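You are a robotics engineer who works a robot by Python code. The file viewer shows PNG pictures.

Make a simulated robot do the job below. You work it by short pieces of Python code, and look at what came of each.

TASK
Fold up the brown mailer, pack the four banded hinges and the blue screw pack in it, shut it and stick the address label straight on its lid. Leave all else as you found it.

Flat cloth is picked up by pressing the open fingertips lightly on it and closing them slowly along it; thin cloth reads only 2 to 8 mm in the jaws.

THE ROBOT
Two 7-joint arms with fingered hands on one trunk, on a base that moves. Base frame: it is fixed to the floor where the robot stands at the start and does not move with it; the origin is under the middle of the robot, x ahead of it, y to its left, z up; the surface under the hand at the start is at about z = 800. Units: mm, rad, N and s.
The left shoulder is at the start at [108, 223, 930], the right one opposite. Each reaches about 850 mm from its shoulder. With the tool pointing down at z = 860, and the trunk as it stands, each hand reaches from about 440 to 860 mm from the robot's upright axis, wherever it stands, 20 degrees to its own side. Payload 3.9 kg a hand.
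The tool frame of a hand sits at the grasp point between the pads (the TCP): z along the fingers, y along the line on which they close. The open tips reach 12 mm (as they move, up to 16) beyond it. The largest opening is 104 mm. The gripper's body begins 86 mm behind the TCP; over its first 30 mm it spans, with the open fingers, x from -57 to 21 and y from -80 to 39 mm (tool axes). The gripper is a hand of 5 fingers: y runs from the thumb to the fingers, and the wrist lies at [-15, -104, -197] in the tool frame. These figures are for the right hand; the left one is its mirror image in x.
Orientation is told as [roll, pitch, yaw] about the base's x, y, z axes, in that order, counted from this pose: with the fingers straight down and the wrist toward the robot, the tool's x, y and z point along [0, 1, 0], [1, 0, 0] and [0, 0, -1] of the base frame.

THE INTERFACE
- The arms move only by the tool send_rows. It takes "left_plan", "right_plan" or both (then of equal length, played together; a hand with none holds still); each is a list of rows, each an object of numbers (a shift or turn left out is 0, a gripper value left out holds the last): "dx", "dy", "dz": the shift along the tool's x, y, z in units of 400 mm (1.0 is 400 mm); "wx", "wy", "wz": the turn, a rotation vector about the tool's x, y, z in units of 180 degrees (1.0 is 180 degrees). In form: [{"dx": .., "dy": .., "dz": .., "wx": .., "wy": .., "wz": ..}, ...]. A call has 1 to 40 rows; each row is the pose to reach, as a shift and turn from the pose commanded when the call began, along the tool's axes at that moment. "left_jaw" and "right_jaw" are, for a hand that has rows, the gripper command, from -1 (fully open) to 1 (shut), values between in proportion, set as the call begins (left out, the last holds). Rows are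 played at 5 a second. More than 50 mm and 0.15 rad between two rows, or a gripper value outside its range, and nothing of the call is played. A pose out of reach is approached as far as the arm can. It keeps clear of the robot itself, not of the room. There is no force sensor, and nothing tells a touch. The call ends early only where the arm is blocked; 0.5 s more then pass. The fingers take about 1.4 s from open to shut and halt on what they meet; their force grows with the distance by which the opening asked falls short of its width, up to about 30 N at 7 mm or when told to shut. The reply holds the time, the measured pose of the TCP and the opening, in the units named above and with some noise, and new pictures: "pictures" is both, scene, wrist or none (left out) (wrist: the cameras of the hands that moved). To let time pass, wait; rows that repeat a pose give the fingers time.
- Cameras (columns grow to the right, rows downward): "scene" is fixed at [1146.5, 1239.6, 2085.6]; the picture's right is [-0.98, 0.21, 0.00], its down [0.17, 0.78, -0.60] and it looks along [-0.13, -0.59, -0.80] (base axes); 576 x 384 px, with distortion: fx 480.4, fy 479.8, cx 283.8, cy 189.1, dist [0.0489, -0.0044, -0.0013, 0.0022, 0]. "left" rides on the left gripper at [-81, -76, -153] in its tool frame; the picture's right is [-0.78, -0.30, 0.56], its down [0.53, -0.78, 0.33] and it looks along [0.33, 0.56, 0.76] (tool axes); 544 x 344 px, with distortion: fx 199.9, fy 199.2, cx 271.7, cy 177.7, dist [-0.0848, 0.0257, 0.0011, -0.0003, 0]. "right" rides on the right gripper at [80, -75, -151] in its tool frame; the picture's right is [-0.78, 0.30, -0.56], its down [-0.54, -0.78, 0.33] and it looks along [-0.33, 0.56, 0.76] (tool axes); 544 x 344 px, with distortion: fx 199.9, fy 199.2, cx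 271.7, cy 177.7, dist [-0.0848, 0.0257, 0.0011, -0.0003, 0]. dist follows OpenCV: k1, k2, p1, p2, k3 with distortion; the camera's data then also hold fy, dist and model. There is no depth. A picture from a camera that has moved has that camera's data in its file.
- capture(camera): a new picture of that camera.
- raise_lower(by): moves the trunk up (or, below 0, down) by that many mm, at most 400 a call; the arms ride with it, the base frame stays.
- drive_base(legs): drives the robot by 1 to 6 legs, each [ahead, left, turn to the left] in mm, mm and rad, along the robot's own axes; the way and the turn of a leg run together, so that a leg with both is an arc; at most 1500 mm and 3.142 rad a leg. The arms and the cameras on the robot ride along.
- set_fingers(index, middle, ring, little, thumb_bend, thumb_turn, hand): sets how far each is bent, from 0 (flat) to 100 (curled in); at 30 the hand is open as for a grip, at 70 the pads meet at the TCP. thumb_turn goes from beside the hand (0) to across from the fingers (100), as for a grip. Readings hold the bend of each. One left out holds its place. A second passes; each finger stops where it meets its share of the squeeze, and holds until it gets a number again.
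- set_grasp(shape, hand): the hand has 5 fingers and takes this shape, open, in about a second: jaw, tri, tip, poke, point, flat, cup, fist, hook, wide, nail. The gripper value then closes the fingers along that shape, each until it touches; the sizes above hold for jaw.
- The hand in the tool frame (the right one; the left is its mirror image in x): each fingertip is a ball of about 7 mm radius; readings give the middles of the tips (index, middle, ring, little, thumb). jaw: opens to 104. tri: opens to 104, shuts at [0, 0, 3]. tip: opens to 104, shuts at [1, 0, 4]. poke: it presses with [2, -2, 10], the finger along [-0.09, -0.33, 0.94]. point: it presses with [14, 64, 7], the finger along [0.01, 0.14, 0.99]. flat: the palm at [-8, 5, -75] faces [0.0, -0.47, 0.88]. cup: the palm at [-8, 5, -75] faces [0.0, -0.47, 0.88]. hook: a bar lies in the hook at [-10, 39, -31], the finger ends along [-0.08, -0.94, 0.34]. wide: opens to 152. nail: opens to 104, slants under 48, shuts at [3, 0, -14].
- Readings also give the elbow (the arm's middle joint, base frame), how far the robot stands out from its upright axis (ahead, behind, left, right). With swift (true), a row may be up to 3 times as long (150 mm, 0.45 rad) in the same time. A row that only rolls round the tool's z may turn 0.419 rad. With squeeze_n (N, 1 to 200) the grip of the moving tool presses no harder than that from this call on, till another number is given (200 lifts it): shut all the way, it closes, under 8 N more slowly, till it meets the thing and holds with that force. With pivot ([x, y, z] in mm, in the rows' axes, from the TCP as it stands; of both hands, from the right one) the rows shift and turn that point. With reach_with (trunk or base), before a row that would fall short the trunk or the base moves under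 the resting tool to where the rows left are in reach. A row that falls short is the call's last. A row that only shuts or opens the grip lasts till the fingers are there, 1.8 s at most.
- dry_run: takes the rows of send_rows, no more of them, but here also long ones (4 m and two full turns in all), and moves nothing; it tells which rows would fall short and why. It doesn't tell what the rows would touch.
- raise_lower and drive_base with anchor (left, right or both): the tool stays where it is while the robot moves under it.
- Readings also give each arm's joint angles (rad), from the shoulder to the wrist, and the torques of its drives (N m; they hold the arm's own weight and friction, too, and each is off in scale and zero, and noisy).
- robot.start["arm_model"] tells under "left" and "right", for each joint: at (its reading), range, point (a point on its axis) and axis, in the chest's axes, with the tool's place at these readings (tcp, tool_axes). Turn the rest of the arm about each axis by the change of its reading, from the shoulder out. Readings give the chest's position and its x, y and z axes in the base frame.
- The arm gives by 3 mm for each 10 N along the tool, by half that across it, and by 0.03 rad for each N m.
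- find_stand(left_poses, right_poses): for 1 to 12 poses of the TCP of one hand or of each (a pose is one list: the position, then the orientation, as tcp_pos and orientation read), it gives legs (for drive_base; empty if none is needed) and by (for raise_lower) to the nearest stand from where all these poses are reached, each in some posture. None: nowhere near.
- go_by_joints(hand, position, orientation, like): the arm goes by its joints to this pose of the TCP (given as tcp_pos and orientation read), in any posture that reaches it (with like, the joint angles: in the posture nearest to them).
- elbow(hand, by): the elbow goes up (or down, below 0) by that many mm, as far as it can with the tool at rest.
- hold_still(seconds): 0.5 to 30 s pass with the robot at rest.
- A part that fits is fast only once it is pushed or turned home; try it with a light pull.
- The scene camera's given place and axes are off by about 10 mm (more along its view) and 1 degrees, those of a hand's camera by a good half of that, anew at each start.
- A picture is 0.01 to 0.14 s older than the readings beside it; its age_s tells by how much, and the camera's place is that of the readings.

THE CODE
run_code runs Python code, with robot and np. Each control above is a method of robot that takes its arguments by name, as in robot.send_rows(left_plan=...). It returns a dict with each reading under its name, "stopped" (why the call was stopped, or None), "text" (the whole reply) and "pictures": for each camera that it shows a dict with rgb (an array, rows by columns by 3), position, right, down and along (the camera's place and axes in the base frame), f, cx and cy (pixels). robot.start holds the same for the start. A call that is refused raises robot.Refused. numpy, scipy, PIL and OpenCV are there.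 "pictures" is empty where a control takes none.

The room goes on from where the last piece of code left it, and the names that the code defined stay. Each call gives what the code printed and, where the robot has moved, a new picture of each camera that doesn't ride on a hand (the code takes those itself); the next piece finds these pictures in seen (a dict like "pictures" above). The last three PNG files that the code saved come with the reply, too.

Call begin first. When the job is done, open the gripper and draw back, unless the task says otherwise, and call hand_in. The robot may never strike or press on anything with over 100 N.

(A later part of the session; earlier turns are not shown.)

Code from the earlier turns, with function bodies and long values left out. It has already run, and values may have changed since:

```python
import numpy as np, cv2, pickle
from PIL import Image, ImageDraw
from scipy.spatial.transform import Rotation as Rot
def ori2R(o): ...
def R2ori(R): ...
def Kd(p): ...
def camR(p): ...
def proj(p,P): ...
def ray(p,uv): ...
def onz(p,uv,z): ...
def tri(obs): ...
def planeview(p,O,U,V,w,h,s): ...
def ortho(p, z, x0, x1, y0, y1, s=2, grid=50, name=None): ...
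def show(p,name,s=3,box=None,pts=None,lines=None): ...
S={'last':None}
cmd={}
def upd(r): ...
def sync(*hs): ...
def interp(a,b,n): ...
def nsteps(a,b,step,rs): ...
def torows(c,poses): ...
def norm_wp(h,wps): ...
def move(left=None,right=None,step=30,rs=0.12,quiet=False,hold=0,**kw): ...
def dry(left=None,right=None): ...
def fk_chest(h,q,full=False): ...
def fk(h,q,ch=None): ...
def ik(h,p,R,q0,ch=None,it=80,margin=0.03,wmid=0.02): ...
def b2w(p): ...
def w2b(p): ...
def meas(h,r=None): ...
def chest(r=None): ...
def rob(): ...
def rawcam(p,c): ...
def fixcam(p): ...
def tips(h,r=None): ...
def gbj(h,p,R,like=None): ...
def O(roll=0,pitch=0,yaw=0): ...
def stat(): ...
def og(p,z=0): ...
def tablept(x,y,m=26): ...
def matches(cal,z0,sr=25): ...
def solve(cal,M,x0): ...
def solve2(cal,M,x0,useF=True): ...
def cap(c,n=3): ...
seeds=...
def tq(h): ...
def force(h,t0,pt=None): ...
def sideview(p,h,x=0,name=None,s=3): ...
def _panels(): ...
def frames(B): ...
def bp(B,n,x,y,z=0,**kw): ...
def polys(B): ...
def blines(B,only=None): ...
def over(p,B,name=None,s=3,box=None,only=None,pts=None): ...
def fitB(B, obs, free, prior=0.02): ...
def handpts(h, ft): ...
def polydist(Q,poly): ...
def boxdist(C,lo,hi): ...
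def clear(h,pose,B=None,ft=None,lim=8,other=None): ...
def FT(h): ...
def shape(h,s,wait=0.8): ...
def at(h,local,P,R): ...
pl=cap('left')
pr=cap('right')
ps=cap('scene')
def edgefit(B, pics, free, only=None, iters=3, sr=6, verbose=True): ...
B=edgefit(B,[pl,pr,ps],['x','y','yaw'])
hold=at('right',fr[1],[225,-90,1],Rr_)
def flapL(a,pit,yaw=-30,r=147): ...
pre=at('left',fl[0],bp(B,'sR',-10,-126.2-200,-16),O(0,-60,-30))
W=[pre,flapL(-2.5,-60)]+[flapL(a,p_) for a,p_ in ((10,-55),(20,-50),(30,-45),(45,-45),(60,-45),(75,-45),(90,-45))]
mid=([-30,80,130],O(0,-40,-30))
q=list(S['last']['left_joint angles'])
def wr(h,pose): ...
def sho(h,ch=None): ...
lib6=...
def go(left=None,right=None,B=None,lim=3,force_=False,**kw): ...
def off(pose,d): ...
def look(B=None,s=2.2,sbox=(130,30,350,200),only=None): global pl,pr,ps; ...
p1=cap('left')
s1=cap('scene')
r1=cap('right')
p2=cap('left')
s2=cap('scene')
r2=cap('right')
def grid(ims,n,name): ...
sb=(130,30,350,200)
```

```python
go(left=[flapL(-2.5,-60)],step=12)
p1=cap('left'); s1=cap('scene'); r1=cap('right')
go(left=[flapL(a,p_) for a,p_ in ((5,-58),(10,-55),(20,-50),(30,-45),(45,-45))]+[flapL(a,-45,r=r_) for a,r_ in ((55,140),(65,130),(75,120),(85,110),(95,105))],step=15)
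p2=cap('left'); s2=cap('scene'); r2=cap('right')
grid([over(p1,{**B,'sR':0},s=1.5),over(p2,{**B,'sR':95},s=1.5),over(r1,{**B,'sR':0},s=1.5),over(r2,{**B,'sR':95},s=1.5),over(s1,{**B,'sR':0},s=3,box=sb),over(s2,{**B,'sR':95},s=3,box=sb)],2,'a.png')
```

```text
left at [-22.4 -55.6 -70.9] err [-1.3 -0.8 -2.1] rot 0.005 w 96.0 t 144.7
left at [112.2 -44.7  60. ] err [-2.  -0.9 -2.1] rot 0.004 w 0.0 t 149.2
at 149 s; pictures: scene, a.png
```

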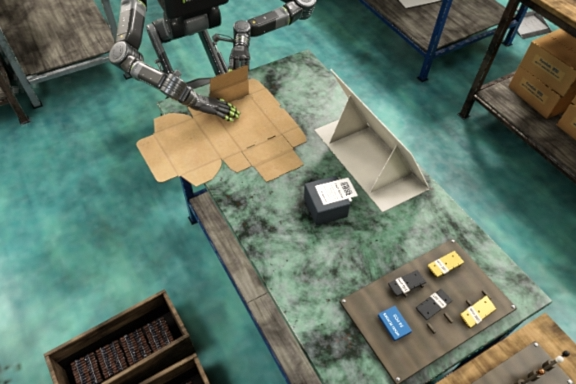

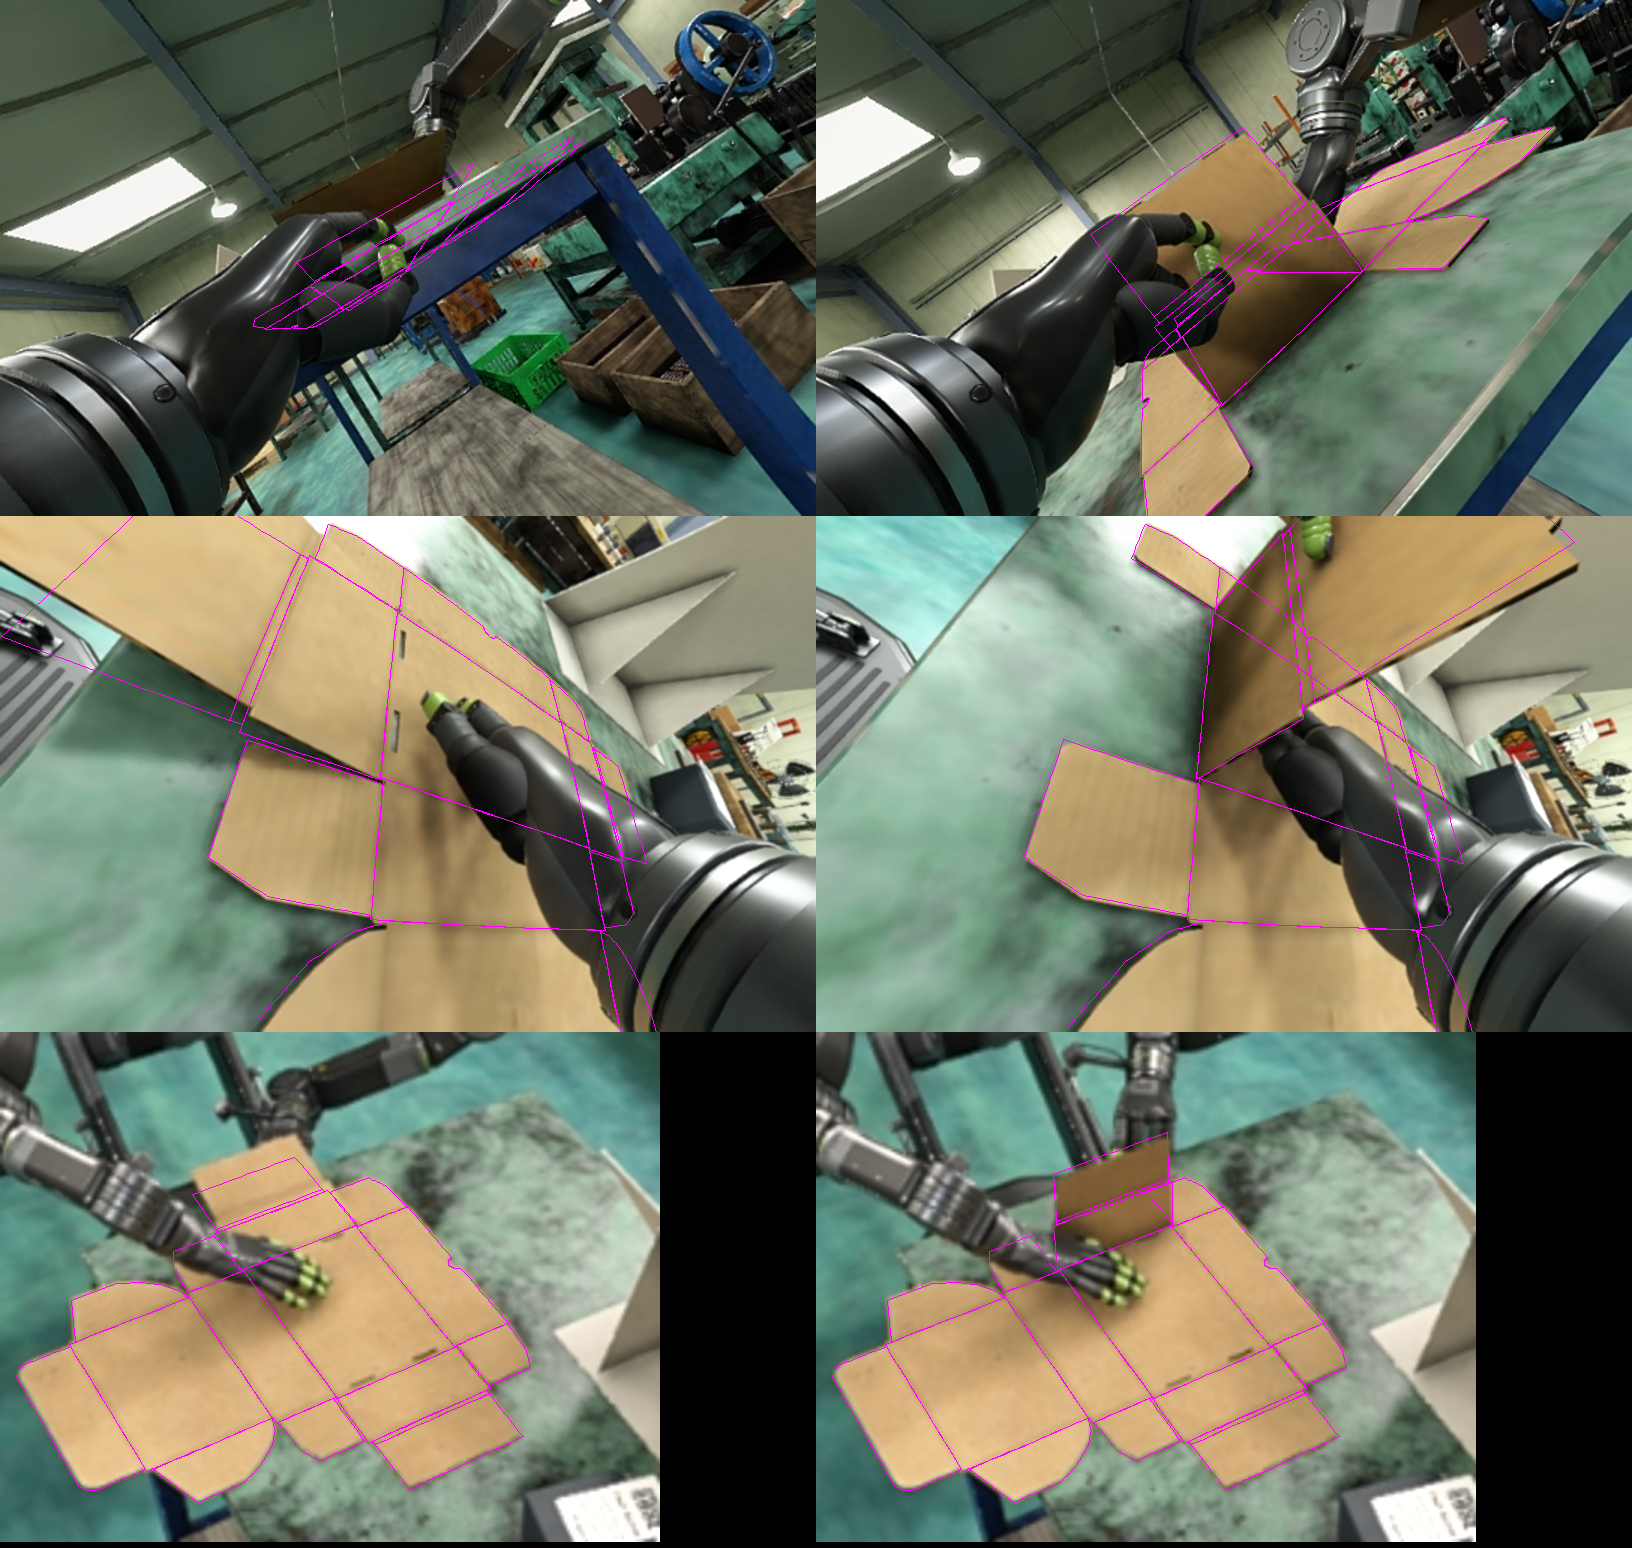

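```python
go(left=[flapL(a,-45,r=r_) for a,r_ in ((80,110),(65,120),(50,130),(35,147),(22,160))],step=15)
r1=cap('right'); upd(robot.hold_still(seconds=5))
p2=cap('left'); s2=cap('scene'); r2=cap('right')
grid([over(r1,{**B,'sR':55},s=1.5),over(r2,{**B,'sR':55},s=1.5),over(p2,{**B,'sR':55},s=1.5),over(s2,{**B,'sR':55},s=3,box=sb)],2,'a.png')
```

```text
left at [-36.9 -50.1   8.1] err [ 0.7 -1.6 -0.2] rot 0.003 w 96.1 t 153.2
at 158 s; pictures: scene, a.png
```

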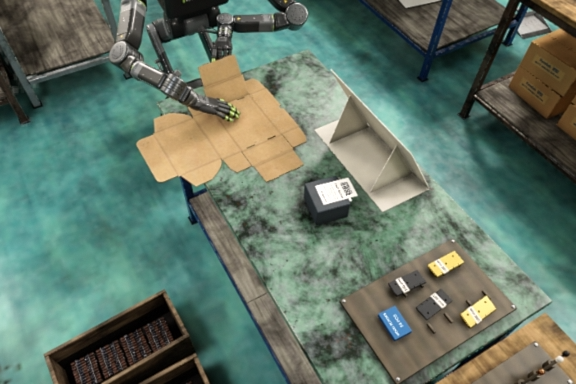

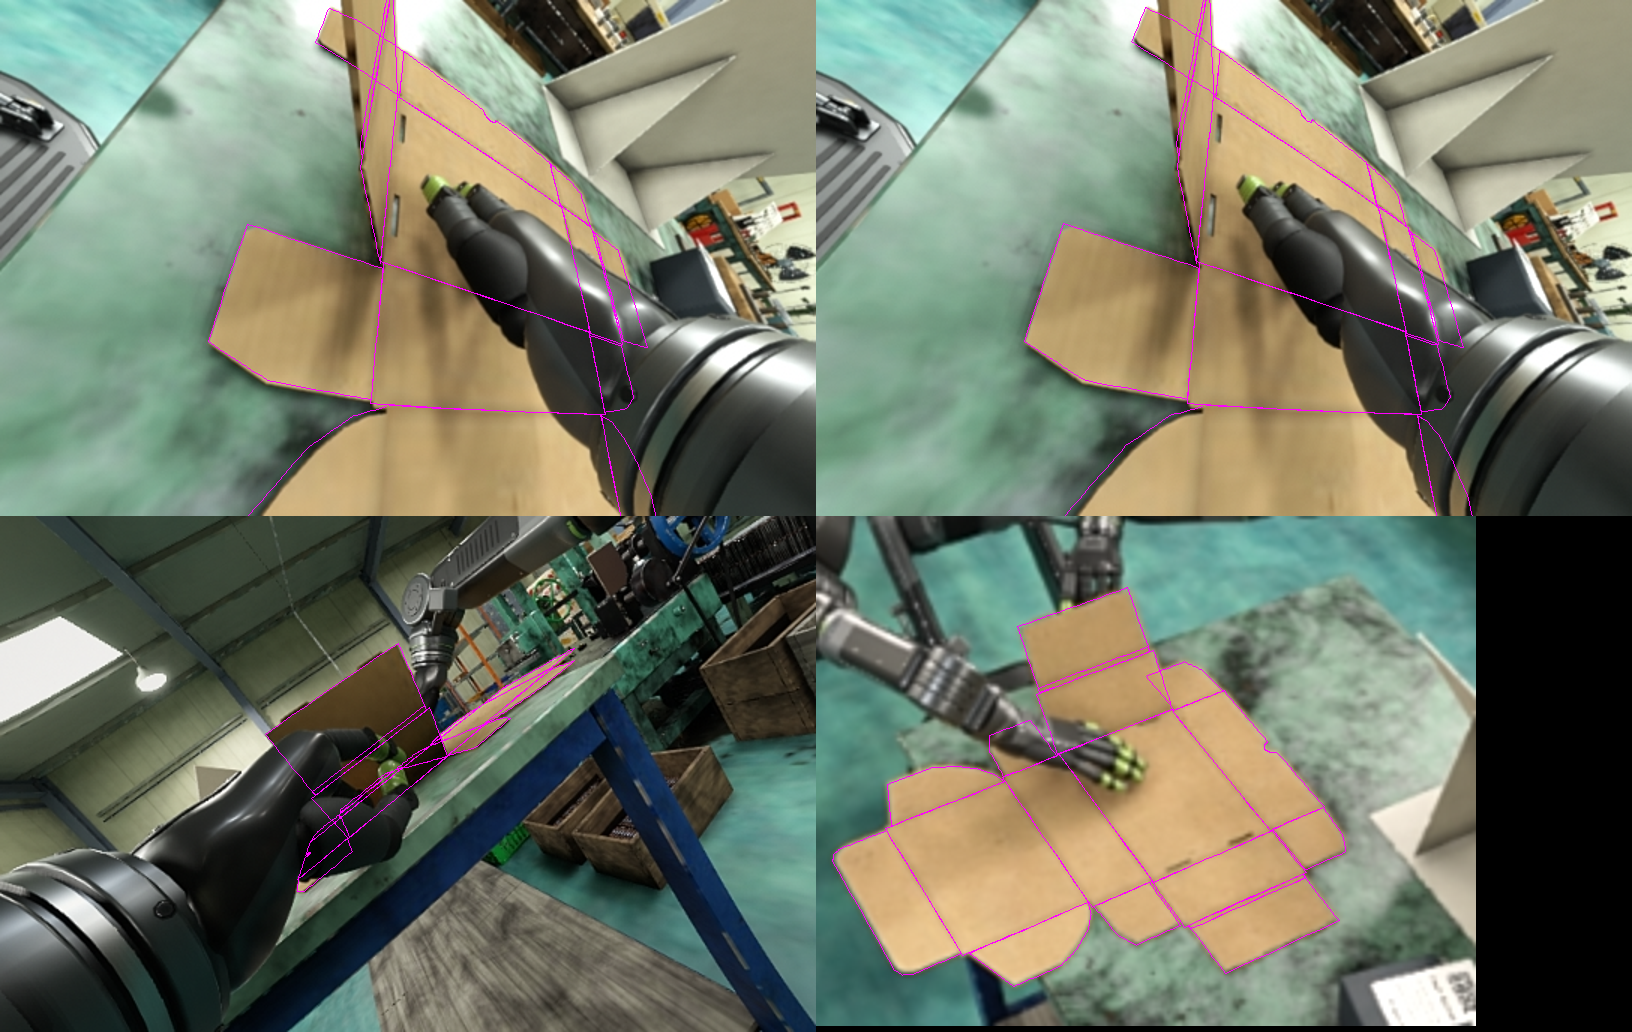

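```python
B['sR']=54.5
go(left=[([-70,-30,20],None),([-20,150,60],O(0,-30,-30)),([90,230,150],O(0,0,-30))],B=B,step=30)
go(right=off(hold,[0,0,30]),step=15)
go(right=[off(hold,[0,-40,190]),([110,-170,230],O(0,-10,20))],B=B,step=30)
shape('right','jaw'); shape('left','flat',0.3)
Rp=O(0,-35.5,1.7)
g=bp(B,'sR',30,-126.2-135,0); print(g)
go(right=[(g-Rp[:,2]*70,Rp),(g,Rp)],B=B,step=20,right_jaw=-0.2)
print(FT('right'))
look(B)
```

```text
left [251, 211, 400]
Traceback (most recent call last):
  File "code31", line 3, in <module>
    go(left=[([-70,-30,20],None),([-20,150,60],O(0,-30,-30)),([90,230,150],O(0,0,-30))],B=B,step=30)
    ~~^^^^^^^^^^^^^^^^^^^^^^^^^^^^^^^^^^^^^^^^^^^^^^^^^^^^^^^^^^^^^^^^^^^^^^^^^^^^^^^^^^^^^^^^^^^^^^
RuntimeError: ['left hand would fall short: row 2, 3 (row 2: joint 4 at its end (1 is at the shoulder); short by 165.0 mm and 0.227 rad; another posture of the arm reaches the last pose; with reach_with the robot looks for a place from which the rows are in reach)']
at 158 s; pictures: scene
```

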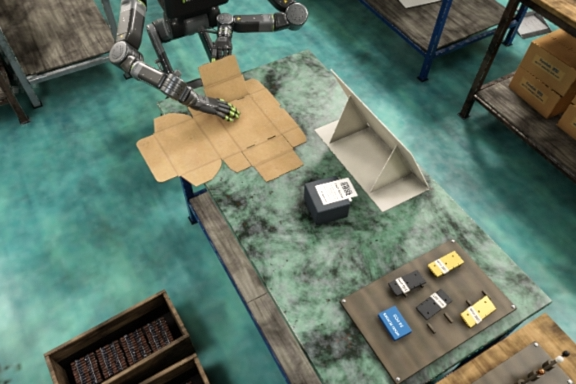

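```python
go(right=off(hold,[0,0,30]),step=15)
go(right=off(hold,[40,-60,190]),B=B,step=30)
upd(robot.drive_base(legs=[[-100,0,0]])); sync(); print(rob())
go(left=[([-80,40,70],O(0,-35,-30)),([60,230,150],O(0,0,-30))],B=B,step=30)
shape('right','jaw',0); shape('left','flat',0.5)
Rp=O(0,-35.5,1.7)
g=bp(B,'sR',30,-126.2-135,0); print(g)
go(right=[([30,-200,220],O(0,-20,30)),(g-Rp[:,2]*70,Rp),(g,Rp)],B=B,step=20,right_jaw=-0.2)
print(FT('right'))
look(B)
```

```text
right at [ 185.6 -192.1   11.2] err [-0.8 -2.5 -1.2] rot 0.008 w 96.1 t 159.1
right at [ 227.4 -250.6  170.9] err [ 1.  -1.  -1.5] rot 0.009 w 96.1 t 160.8
[-536.15980705   11.38848866   -0.00579633]
left at [ 57.3 231.1 150.6] err [-2.7  1.1  0.6] rot 0.006 w 96.1 t 165.9
[  68.90404565 -120.66296556  110.90559498]
right at [  68.1 -120.1  109.9] err [-0.8  0.5 -1. ] rot 0.006 w 62.3 t 172.9
[[  5.8  37.8   3.2]
 [-10.   38.2   3.5]
 [-26.4  39.    0.4]
 [-41.7  40.7 -11.8]
 [ -0.5 -38.7   2.6]]
at 173 s; pictures: scene, a.png, b.png, c.png
```

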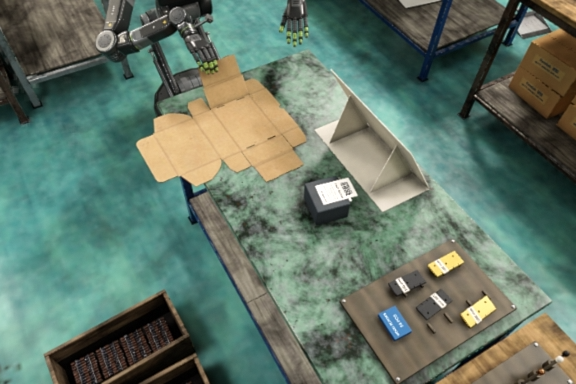

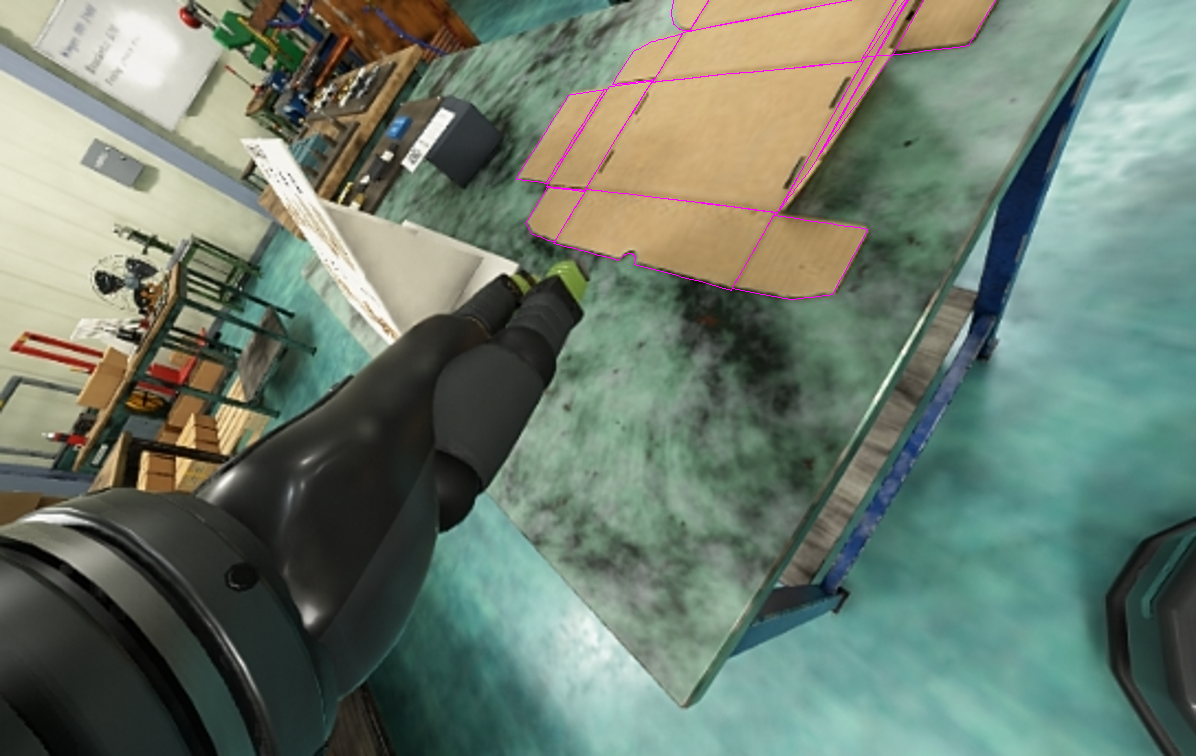

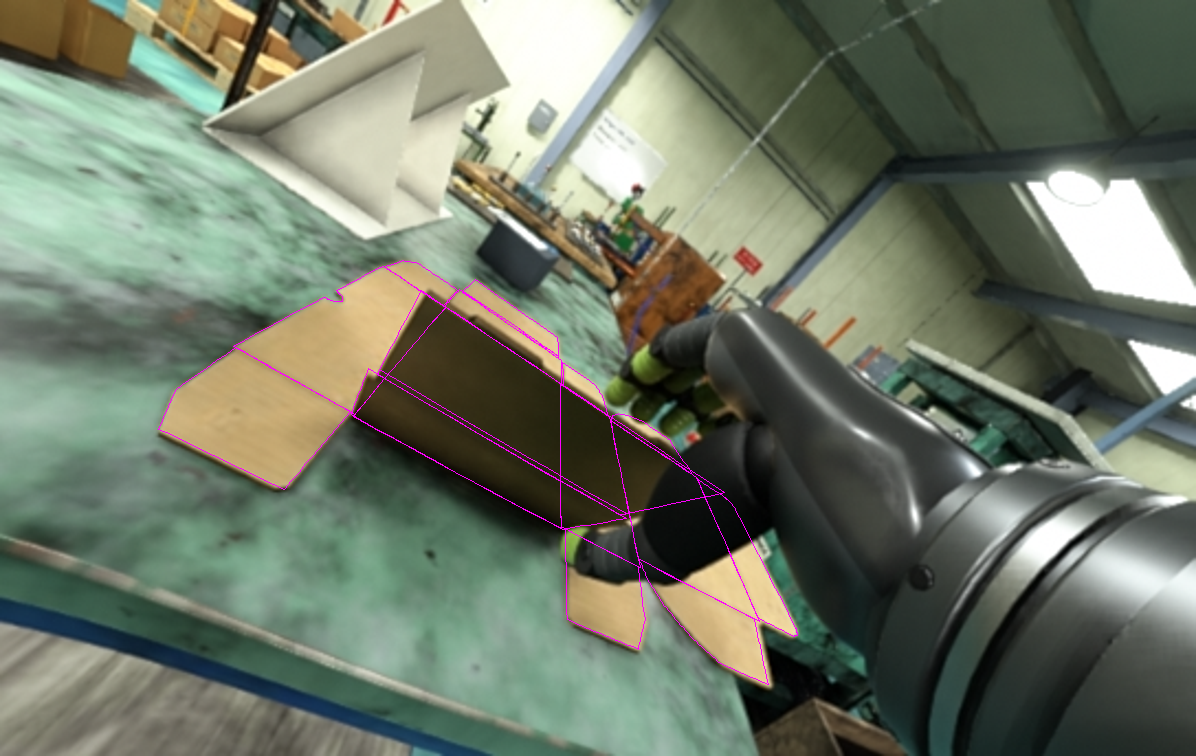

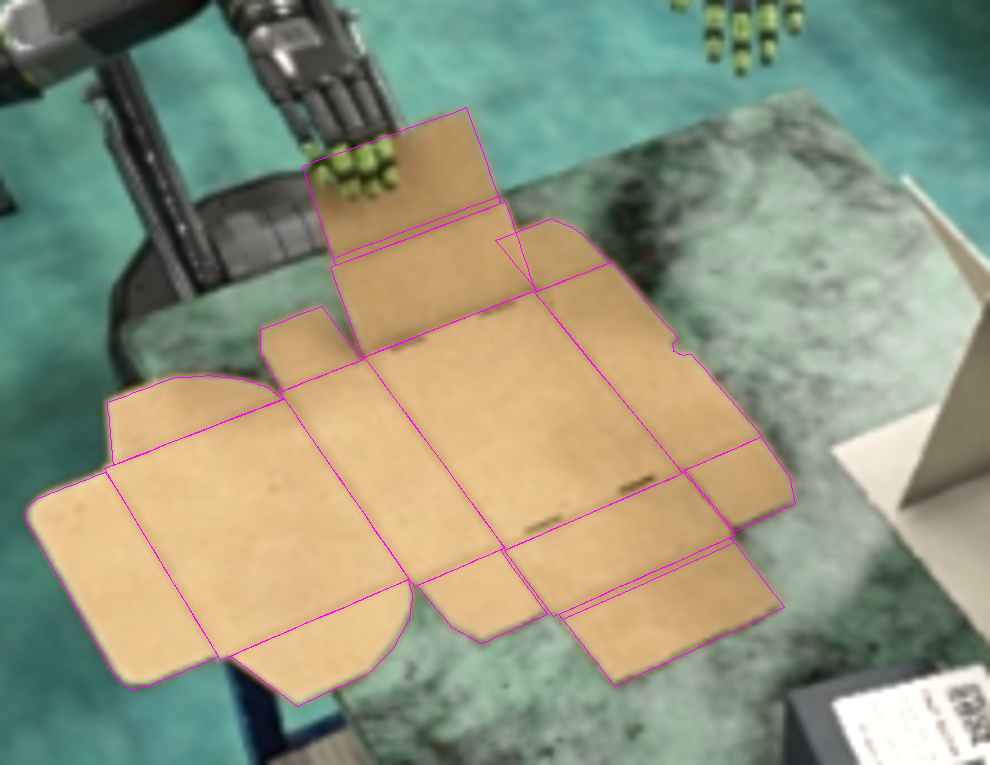

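```python
go(right=(None,None),right_jaw=1,squeeze_n=15); print(S['last']['right_width'],FT('right'))
def pin(a,Bx=None): 
    Bx=Bx or B
    return (bp(Bx,'sR',30,-126.2-135,0,sR=a),O(0,a-90,Bx['yaw']+90))
B2={**B,'x':130,'yaw':-90,'y':-80}
go(right=[pin(45),pin(35),pin(25),pin(20)],step=12)
go(right=[pin(20,B2)],step=10)
B=dict(B2,sR=20); look(B)
```

```text
right at [  67.8 -120.1  109.6] err [-1.1  0.6 -1.3] rot 0.006 w 0.3 t 175.6
0.3 [[  5.5   3.9   3. ]
 [-11.6   5.    3. ]
 [-27.6   3.3   0.6]
 [-42.9   4.3 -11.9]
 [ -0.4  -9.2   3.4]]
right at [  17.9 -121.3   48.7] err [-2.6  0.9  1.5] rot 0.002 w 0.0 t 177.6
right at [-125.8 -110.1   46.9] err [-2.8 -0.1 -0.3] rot 0.006 w 0.0 t 181.0
at 181 s; pictures: scene, a.png, b.png, c.png
```

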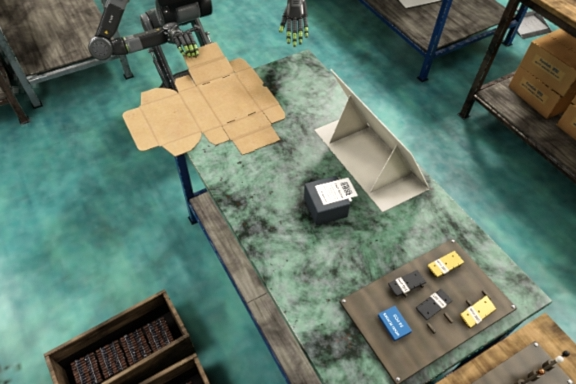

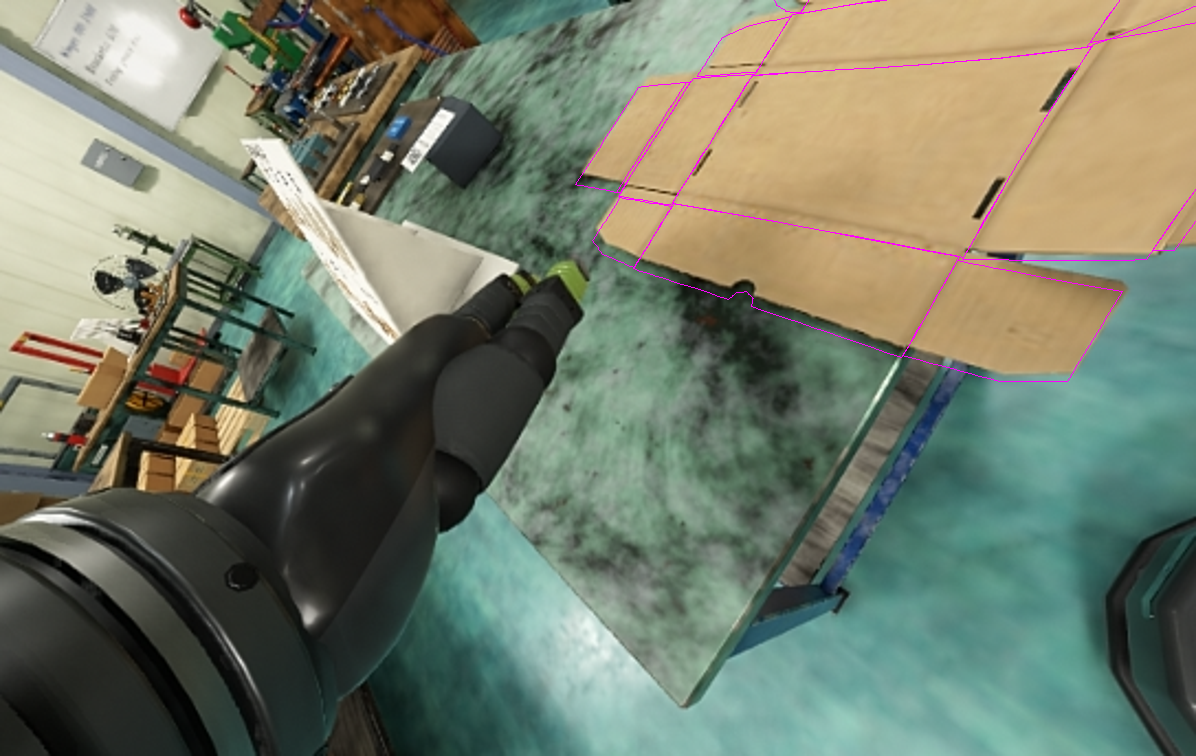

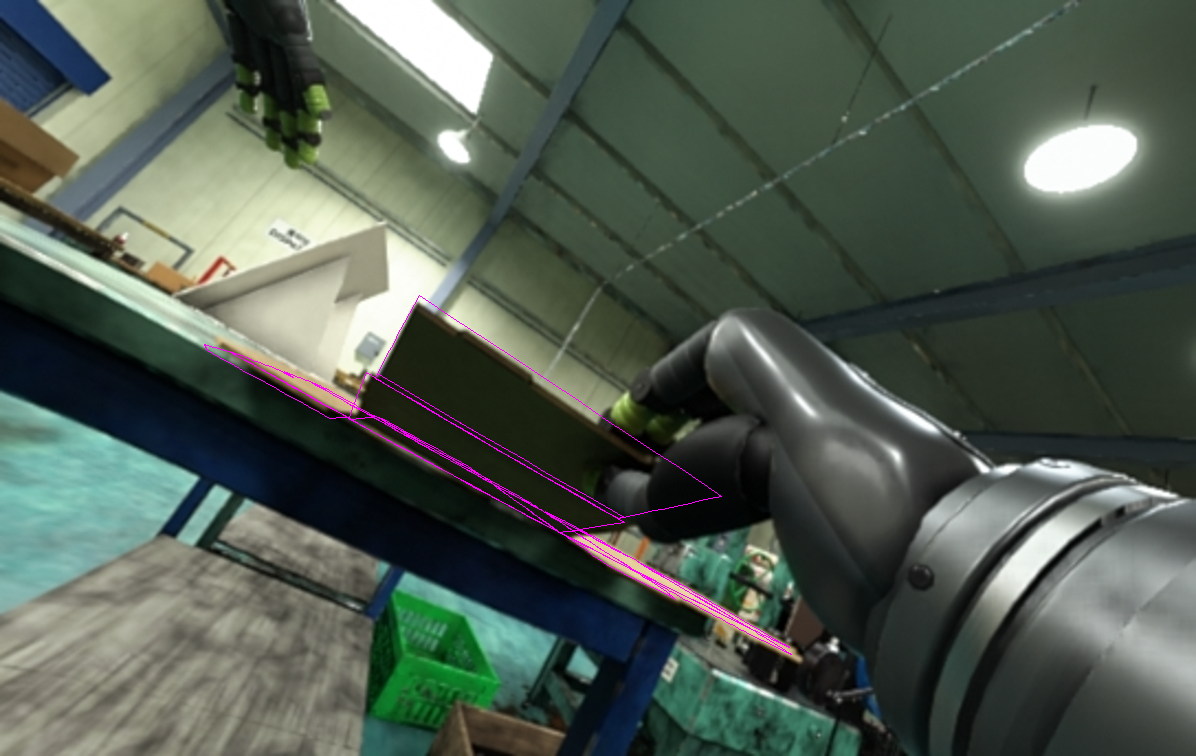

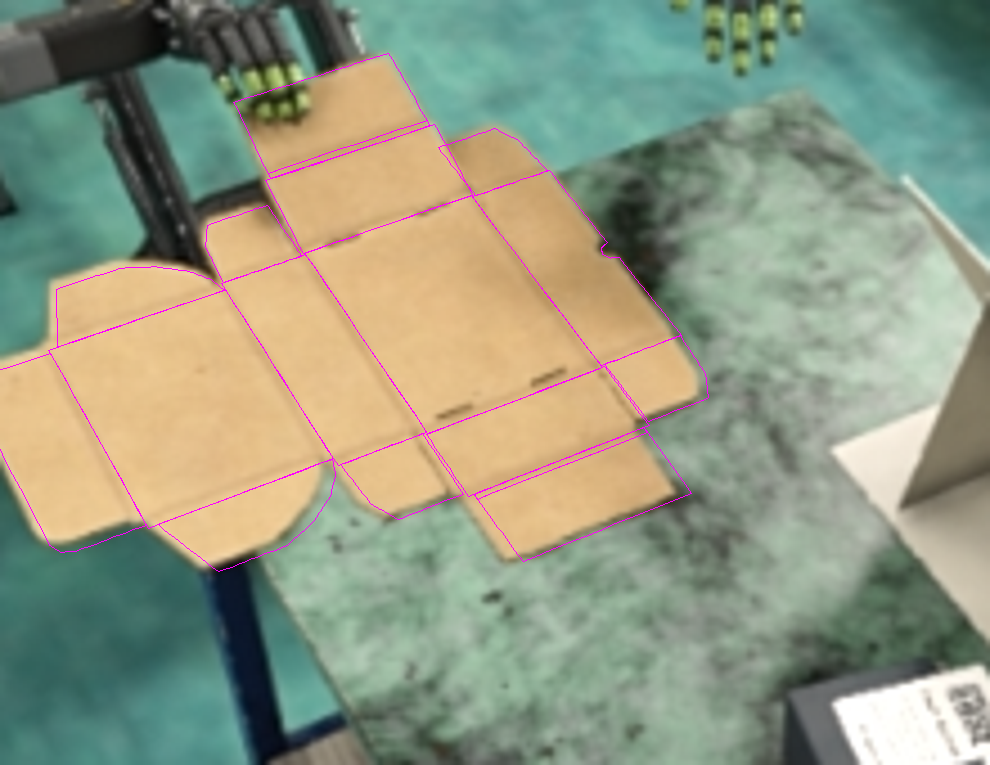

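```python
B['yaw']=-91.3;B['y']=-86;B['x']=128
B=edgefit(B,[pl,ps],['x','y','yaw'],sr=4)
fl=FT('left')
holdL=at('left',fl[1],[85,-80,1],O(0,0,-65))
go(left=[off(holdL,[0,0,70]),off(holdL,[0,0,18])],B=B,step=30)
go(left=holdL,step=6)
p0,R_=cmd['right']; hinge=bp(B,'base',30,-126.2)
def rot_about(pose,c,ax,deg):
    Rr=Rot.from_rotvec(np.array(ax,float)/np.linalg.norm(ax)*np.radians(deg)).as_matrix(); return (c+Rr@(pose[0]-c),Rr@pose[1])
axR=frames(B)['base'][0]@np.array([-1,0,0.])
start=cmd['right']
go(right=[rot_about(start,hinge,axR,-d) for d in (10,20,30,40,50)],step=12)
p1=cap('left')
go(right=[rot_about(start,hinge,axR,-d) for d in (40,30,20)],step=12)
go(right=(None,None),right_jaw=-0.2,hold=2)
look({**B,'sR':0}); over(p1,{**B,'sR':-30},'b.png',2.2)
```

```text
{'x': 127.14, 'y': -87.76, 'yaw': -91.06} n 205 med 0.52
left at [29.  13.1  1.4] err [-0.8  1.1  1.2] rot 0.005 w 96.1 t 184.4
left at [ 28.6  13.3 -15.1] err [-1.1  1.3  2.7] rot 0.012 w 96.1 t 185.5
right at [-115.3 -109.   -65. ] err [-1.   1.2 -1. ] rot 0.011 w 0.0 t 187.9
right at [-132.7 -109.6    0.3] err [-1.3  0.2 -1.8] rot 0.006 w 0.0 t 189.6
right at [-132.9 -109.3    0.5] err [-1.5  0.6 -1.6] rot 0.004 w 62.5 t 191.9
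at 192 s; pictures: scene, a.png, c.png, b.png
```

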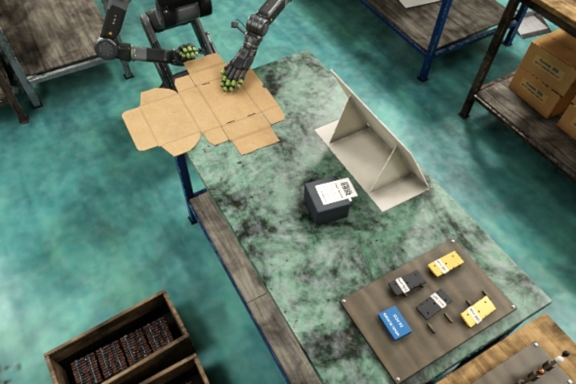

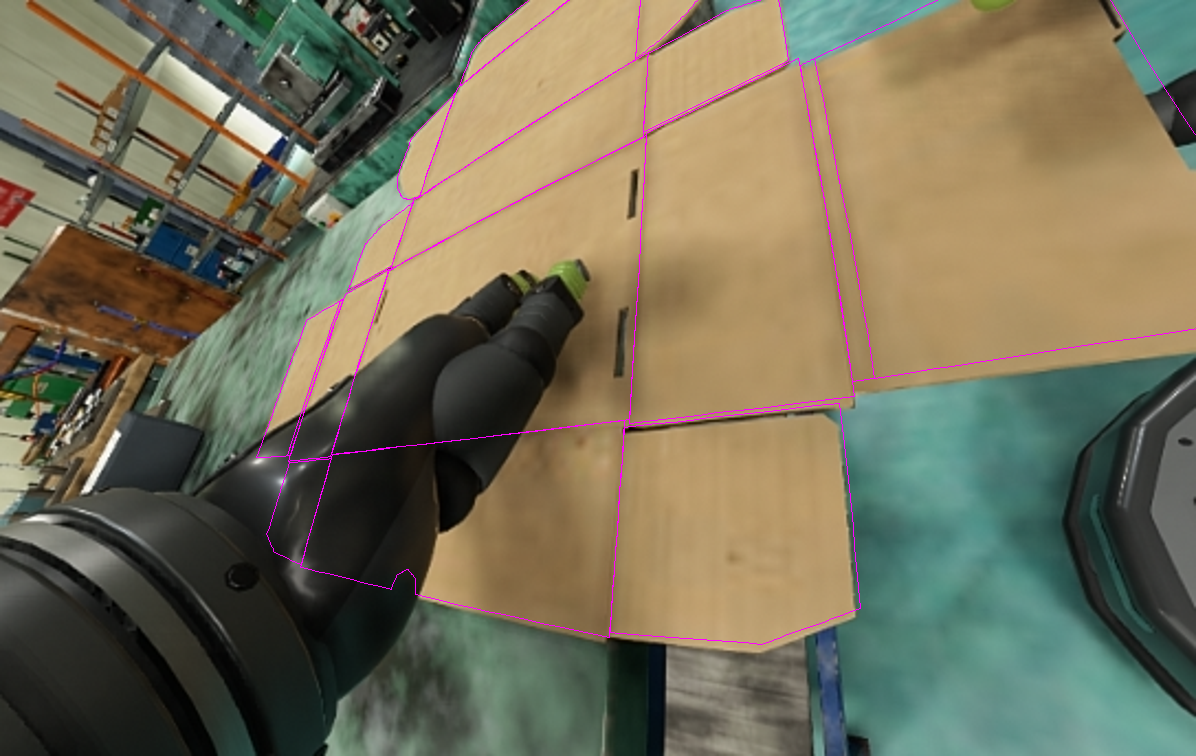

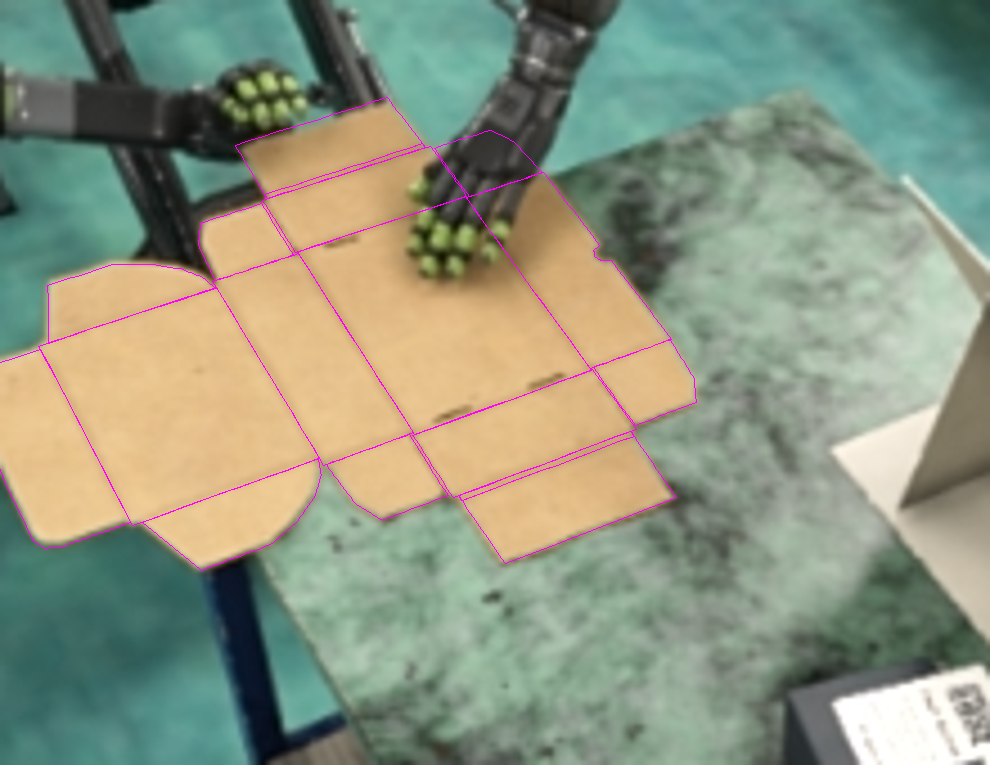

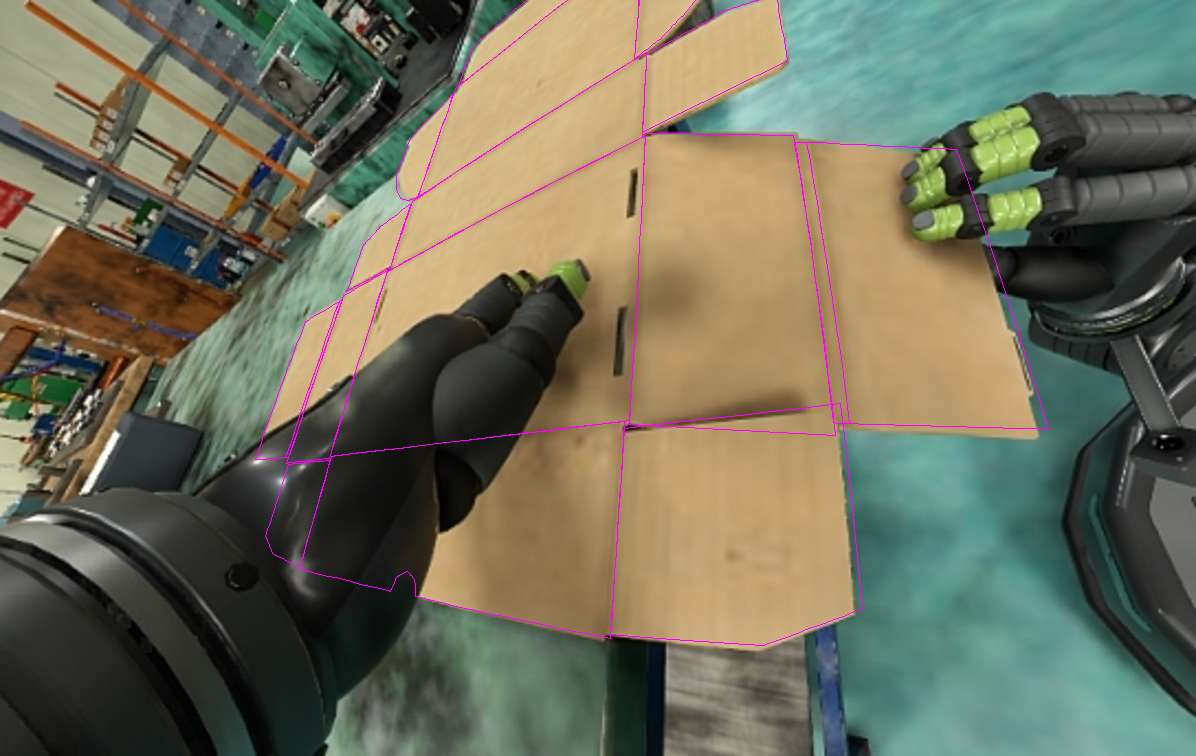

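```python
B['sR']=0; B['y']=-86.8; B['x']=127.8
p0,R_=cmd['right']
go(right=[(p0+[-65,0,0],None),([-190,-260,20],O(0,-75,10))],step=25)
fr=shape('right','point',1.2)
holdL=at('left',fl[1],[100,-45,1],O(0,0,-65))
print(clear('left',holdL,{**B,'B':142,'lid':8},lim=15))
def backpt(r,a,pit,yaw=45,by=-40): return at('right',fr[0],bp(B,'B',81.5+r,by,-9,B=a),O(0,pit,yaw))
path=[(200,-2,-60,35),(200,10,-55,35),(180,25,-50,40),(150,40,-45,45),(110,55,-45,50),(75,68,-45,55),(66,82,-45,55),(66,100,-45,55),(66,120,-40,55),(66,140,-35,55)]
WB=[backpt(*k) for k in path]
for w,k in zip(WB,path): print(k,w[0].round(),int(np.linalg.norm(wr('right',w)-sho('right'))),clear('right',w,{**B,'B':k[1]},other=(holdL,fl)))
preB=off(WB[0],[-130,0,-12])
print(dry(right=[off(preB,[-30,0,0]),preB]+WB))
```

```text
right at [-192.5 -260.3   18.5] err [-2.5 -0.3 -1.5] rot 0.007 w 62.5 t 195.0
{'table:little': 12, 'table:ring': -1, 'table:middle': -5, 'table:index': 0, 'base:little': 11, 'base:ring': -3, 'base:middle': -7, 'base:index': -2, 'F:little': 10, 'F:ring': 11, 'tuck:wrist': 0}
Traceback (most recent call last):
  File "code35", line 10, in <module>
    WB=[backpt(*k) for k in path]
        ~~~~~~^^^^
  File "code35", line 8, in backpt
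    def backpt(r,a,pit,yaw=45,by=-40): return at('right',fr[0],bp(B,'B',81.5+r,by,-9,B=a),O(0,pit,yaw))
                                                               ~~^^^^^^^^^^^^^^^^^^^^^^^^
TypeError: bp() got multiple values for argument 'B'
at 198 s; pictures: scene
```

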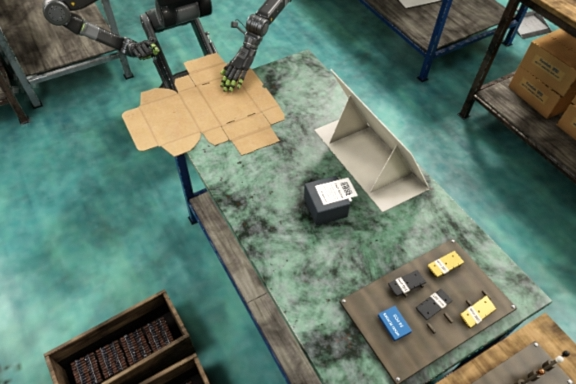

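```python
def bp(B,n,x,y,z=0,/,**kw):
    R,t=frames({**B,**kw})[n]; return R@np.array([x,y,z],float)+t
holdL=at('left',fl[1],[100,-40,1],O(0,-8,-48))
print(clear('left',holdL,{**B,'B':143,'lid':8},lim=25))
WB=[backpt(*k) for k in path]
for w,k in zip(WB,path): print(k,w[0].round(),int(np.linalg.norm(wr('right',w)-sho('right'))),clear('right',w,{**B,'B':k[1]},other=(holdL,fl)))
preB=off(WB[0],[-130,0,-12])
print(dry(right=[off(preB,[-30,0,0]),preB]+WB))
```

```text
{'table:little': 7, 'table:ring': -2, 'table:middle': -6, 'table:thumb': 13, 'table:index': -2, 'base:little': 15, 'base:ring': -4, 'base:middle': -7, 'base:thumb': 11, 'base:index': -3, 'F:little': 5, 'F:ring': 3, 'F:middle': 12, 'F:thumb': 12, 'eFR:thumb': 14, 'sR:thumb': 15}
(200, -2, -60, 35) [  64. -397.  -69.] 578 {'lid:palm': 4, 'lid:index': -8, 'tuck:little': -5, 'tuck:ring': -11, 'tuck:palm': -14, 'tuck:middle': -9, 'tuck:index': -10}
(200, 10, -55, 35) [  60. -398.  -24.] 545 {'lid:palm': 6, 'lid:index': -9, 'tuck:ring': -1, 'tuck:palm': -9, 'tuck:middle': -6, 'tuck:index': -10}
(180, 25, -50, 40) [  61. -371.   22.] 522 {'lid:palm': 2, 'lid:index': -5, 'tuck:palm': 1, 'tuck:middle': 7, 'tuck:index': 0}
(150, 40, -45, 45) [  62. -330.   47.] 505 {'lid:index': -1}
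(110, 55, -45, 50) [  67. -281.   42.] 503 {'lid:index': 1}
(75, 68, -45, 55) [  71. -249.   24.] 515 {'B:index': 1, 'lid:index': 2}
(66, 82, -45, 55) [  71. -230.   22.] 508 {'B:index': 1, 'lid:index': 8}
(66, 100, -45, 55) [  72. -210.   24.] 500 {'B:index': 1, 'lid:index': 8}
(66, 120, -40, 55) [  70. -190.   23.] 488 {'B:index': 1, 'lid:index': 8}
(66, 140, -35, 55) [  69. -173.   15.] 482 {'B:index': 1, 'lid:index': 8}
right hand would fall short: row 1, 2, 3, 4, 5, 6, 7, 8, 9, 10, 11, 12 (row 1: joint 7 at its end (1 is at the shoulder); short by 73.0 mm and 0.192 rad; another posture of the arm reaches the last pose; with reach_with the robot looks for a place from which the rows are in reach)
right fingertips at the last pose, as now bent (base frame): [[1086.0, -202.0, 850.0], [1178.0, -207.0, 857.0], [1188.0, -193.0, 861.0], [1195.0, -183.0, 864.0], [1124.0, -218.0, 855.0]]
at 198 s; pictures: scene
```

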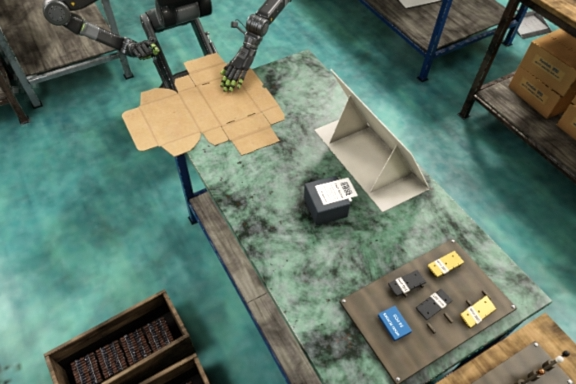

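```python
stat()
path=[(205,-2,-88,40),(205,10,-80,40),(185,25,-65,42),(150,40,-52,45),(110,55,-45,50),(75,68,-45,55),(66,82,-45,55),(66,100,-45,55),(66,120,-40,55),(66,140,-35,55)]
WB=[backpt(*k) for k in path]; preB=off(WB[0],[-150,0,-12])
def track(h,W,q0,ch=None,verbose=True):
    q=np.array(q0,float); out=[]
    for w in W:
        q,e,er,pts=ik(h,np.array(w[0],float),w[1],q,ch); out.append(q)
        if verbose: print(np.round(w[0]),q.round(2),round(e,1),round(er,2),'elbow',pts[3].round(),int(np.linalg.norm(pts[5]-pts[1])))
    return out
for w,k in zip(WB,path): print(k,clear('right',w,{**B,'B':k[1]},other=(holdL,fl)))
track('right',[preB]+WB,S['last']['right_joint angles'])
print()
qs=track('right',([preB]+WB)[::-1],seeds['right']['A'])
```

```text
left [ 29.8  12.1 -13.8] [  0.3  -1.  -64.6] flat 96.1 [0.0, 0.0, 0.0, 0.0, 70.0, 0.0] q [1.663, 0.471, -1.653, 1.492, 1.588, -0.787, -0.133] elbow [-174.  365.  221.]
right [-192.5 -260.5   18.5] [  1.3 -75.1   8.7] point 96.1 [29.0, 100.0, 100.0, 100.0, 99.0, 87.0] q [0.075, 1.375, -1.182, 2.265, -1.806, -1.457, 2.347] elbow [-478. -530.  165.]
robot [-536.16    11.388   -0.006] chest [-514.   10.  253.] tilt 0.172 [-172.0, 219.0] t 197.8
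(205, -2, -88, 40) {'lid:index': 1, 'tuck:index': 8}
(205, 10, -80, 40) {'lid:index': 1}
(185, 25, -65, 42) {'lid:index': 1}
(150, 40, -52, 45) {'lid:index': 1}
(110, 55, -45, 50) {'lid:index': 1}
(75, 68, -45, 55) {'B:index': 1, 'lid:index': 2}
(66, 82, -45, 55) {'B:index': 1, 'lid:index': 8}
(66, 100, -45, 55) {'B:index': 1, 'lid:index': 8}
(66, 120, -40, 55) {'B:index': 1, 'lid:index': 8}
(66, 140, -35, 55) {'B:index': 1, 'lid:index': 8}
[ -61. -385.  -90.] [ 1.23  0.95 -2.54  1.3  -1.68 -1.98  2.97] 63.4 0.23 elbow [-312. -474.  133.] 526
[  89. -385.  -78.] [ 1.38  1.01 -2.24  1.16 -1.72 -1.54  2.97] 85.6 0.54 elbow [-309. -484.  167.] 549
[  82. -389.  -34.] [ 1.58  0.95 -2.54  1.41 -1.5  -1.51  2.97] 78.1 0.35 elbow [-286. -475.  196.] 506
[  72. -367.   15.] [ 1.84  1.12 -2.54  1.65 -1.57 -1.07  2.97] 59.4 0.31 elbow [-326. -505.  243.] 458
[  66. -326.   42.] [ 2.06  1.18 -2.54  1.8  -1.55 -0.64  2.97] 48.8 0.28 elbow [-346. -513.  273.] 422
[  67. -281.   42.] [ 2.13  1.11 -2.54  1.84 -1.51 -0.48  2.97] 46.3 0.27 elbow [-329. -503.  289.] 413
[  71. -249.   24.] [ 2.06  1.01 -2.54  1.81 -1.53 -0.56  2.97] 49.5 0.28 elbow [-299. -486.  287.] 420
[  71. -230.   22.] [ 2.05  0.97 -2.54  1.81 -1.51 -0.57  2.97] 45.7 0.26 elbow [-289. -479.  288.] 421
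[  72. -210.   24.] [ 2.05  0.93 -2.54  1.81 -1.48 -0.58  2.97] 41.6 0.24 elbow [-280. -471.  292.] 421
[  70. -190.   23.] [ 1.72  1.12 -1.94  1.79 -1.63 -0.11  2.97] 18.4 0.28 elbow [-322. -502.  235.] 425
[  69. -173.   15.] [ 1.17  0.96 -1.14  1.53 -0.86  0.51  2.03] 0.0 0.0 elbow [-306. -474.  143.] 481

[  69. -173.   15.] [ 0.95  0.87 -0.78  1.53  1.97 -0.66 -0.94] 0.0 0.0 elbow [-314. -456.   96.] 481
[  70. -190.   23.] [ 0.8   0.8  -0.53  1.5   1.97 -0.76 -1.05] 0.0 0.0 elbow [-327. -443.   66.] 488
[  72. -210.   24.] [ 0.7   0.7  -0.3   1.44  1.96 -0.89 -1.15] 0.0 0.0 elbow [-335. -421.   35.] 500
[  71. -230.   22.] [ 0.68  0.65 -0.18  1.4   1.9  -1.01 -1.16] 0.0 0.0 elbow [-335. -410.   25.] 508
[  71. -249.   24.] [ 0.67  0.62 -0.08  1.36  1.85 -1.1  -1.17] 0.0 0.0 elbow [-333. -403.   20.] 514
[  67. -281.   42.] [ 0.63  0.64  0.02  1.43  1.8  -1.09 -1.08] 0.0 0.0 elbow [-345. -410.   19.] 502
[  66. -326.   42.] [ 0.57  0.58  0.21  1.37  1.83 -1.12 -1.2 ] 0.0 0.0 elbow [-355. -396.    2.] 513
[  72. -367.   15.] [ 0.62  0.44  0.43  1.09  1.93 -1.29 -1.51] 0.0 0.0 elbow [-337. -362.  -11.] 559
[  82. -389.  -34.] [ 0.89  0.41  0.79  0.39  1.78 -1.63 -1.98] 0.0 0.0 elbow [-276. -359.   32.] 625
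[  89. -385.  -78.] [ 0.81  0.35  0.87  0.39  1.87 -1.7  -2.06] 39.9 0.05 elbow [-288. -340.   10.] 625
[ -61. -385.  -90.] [ 0.47  0.27  0.9   0.77  2.05 -1.82 -1.9 ] 0.0 0.0 elbow [-375. -316.  -49.] 598
at 198 s; pictures: none, as the robot has not moved
```

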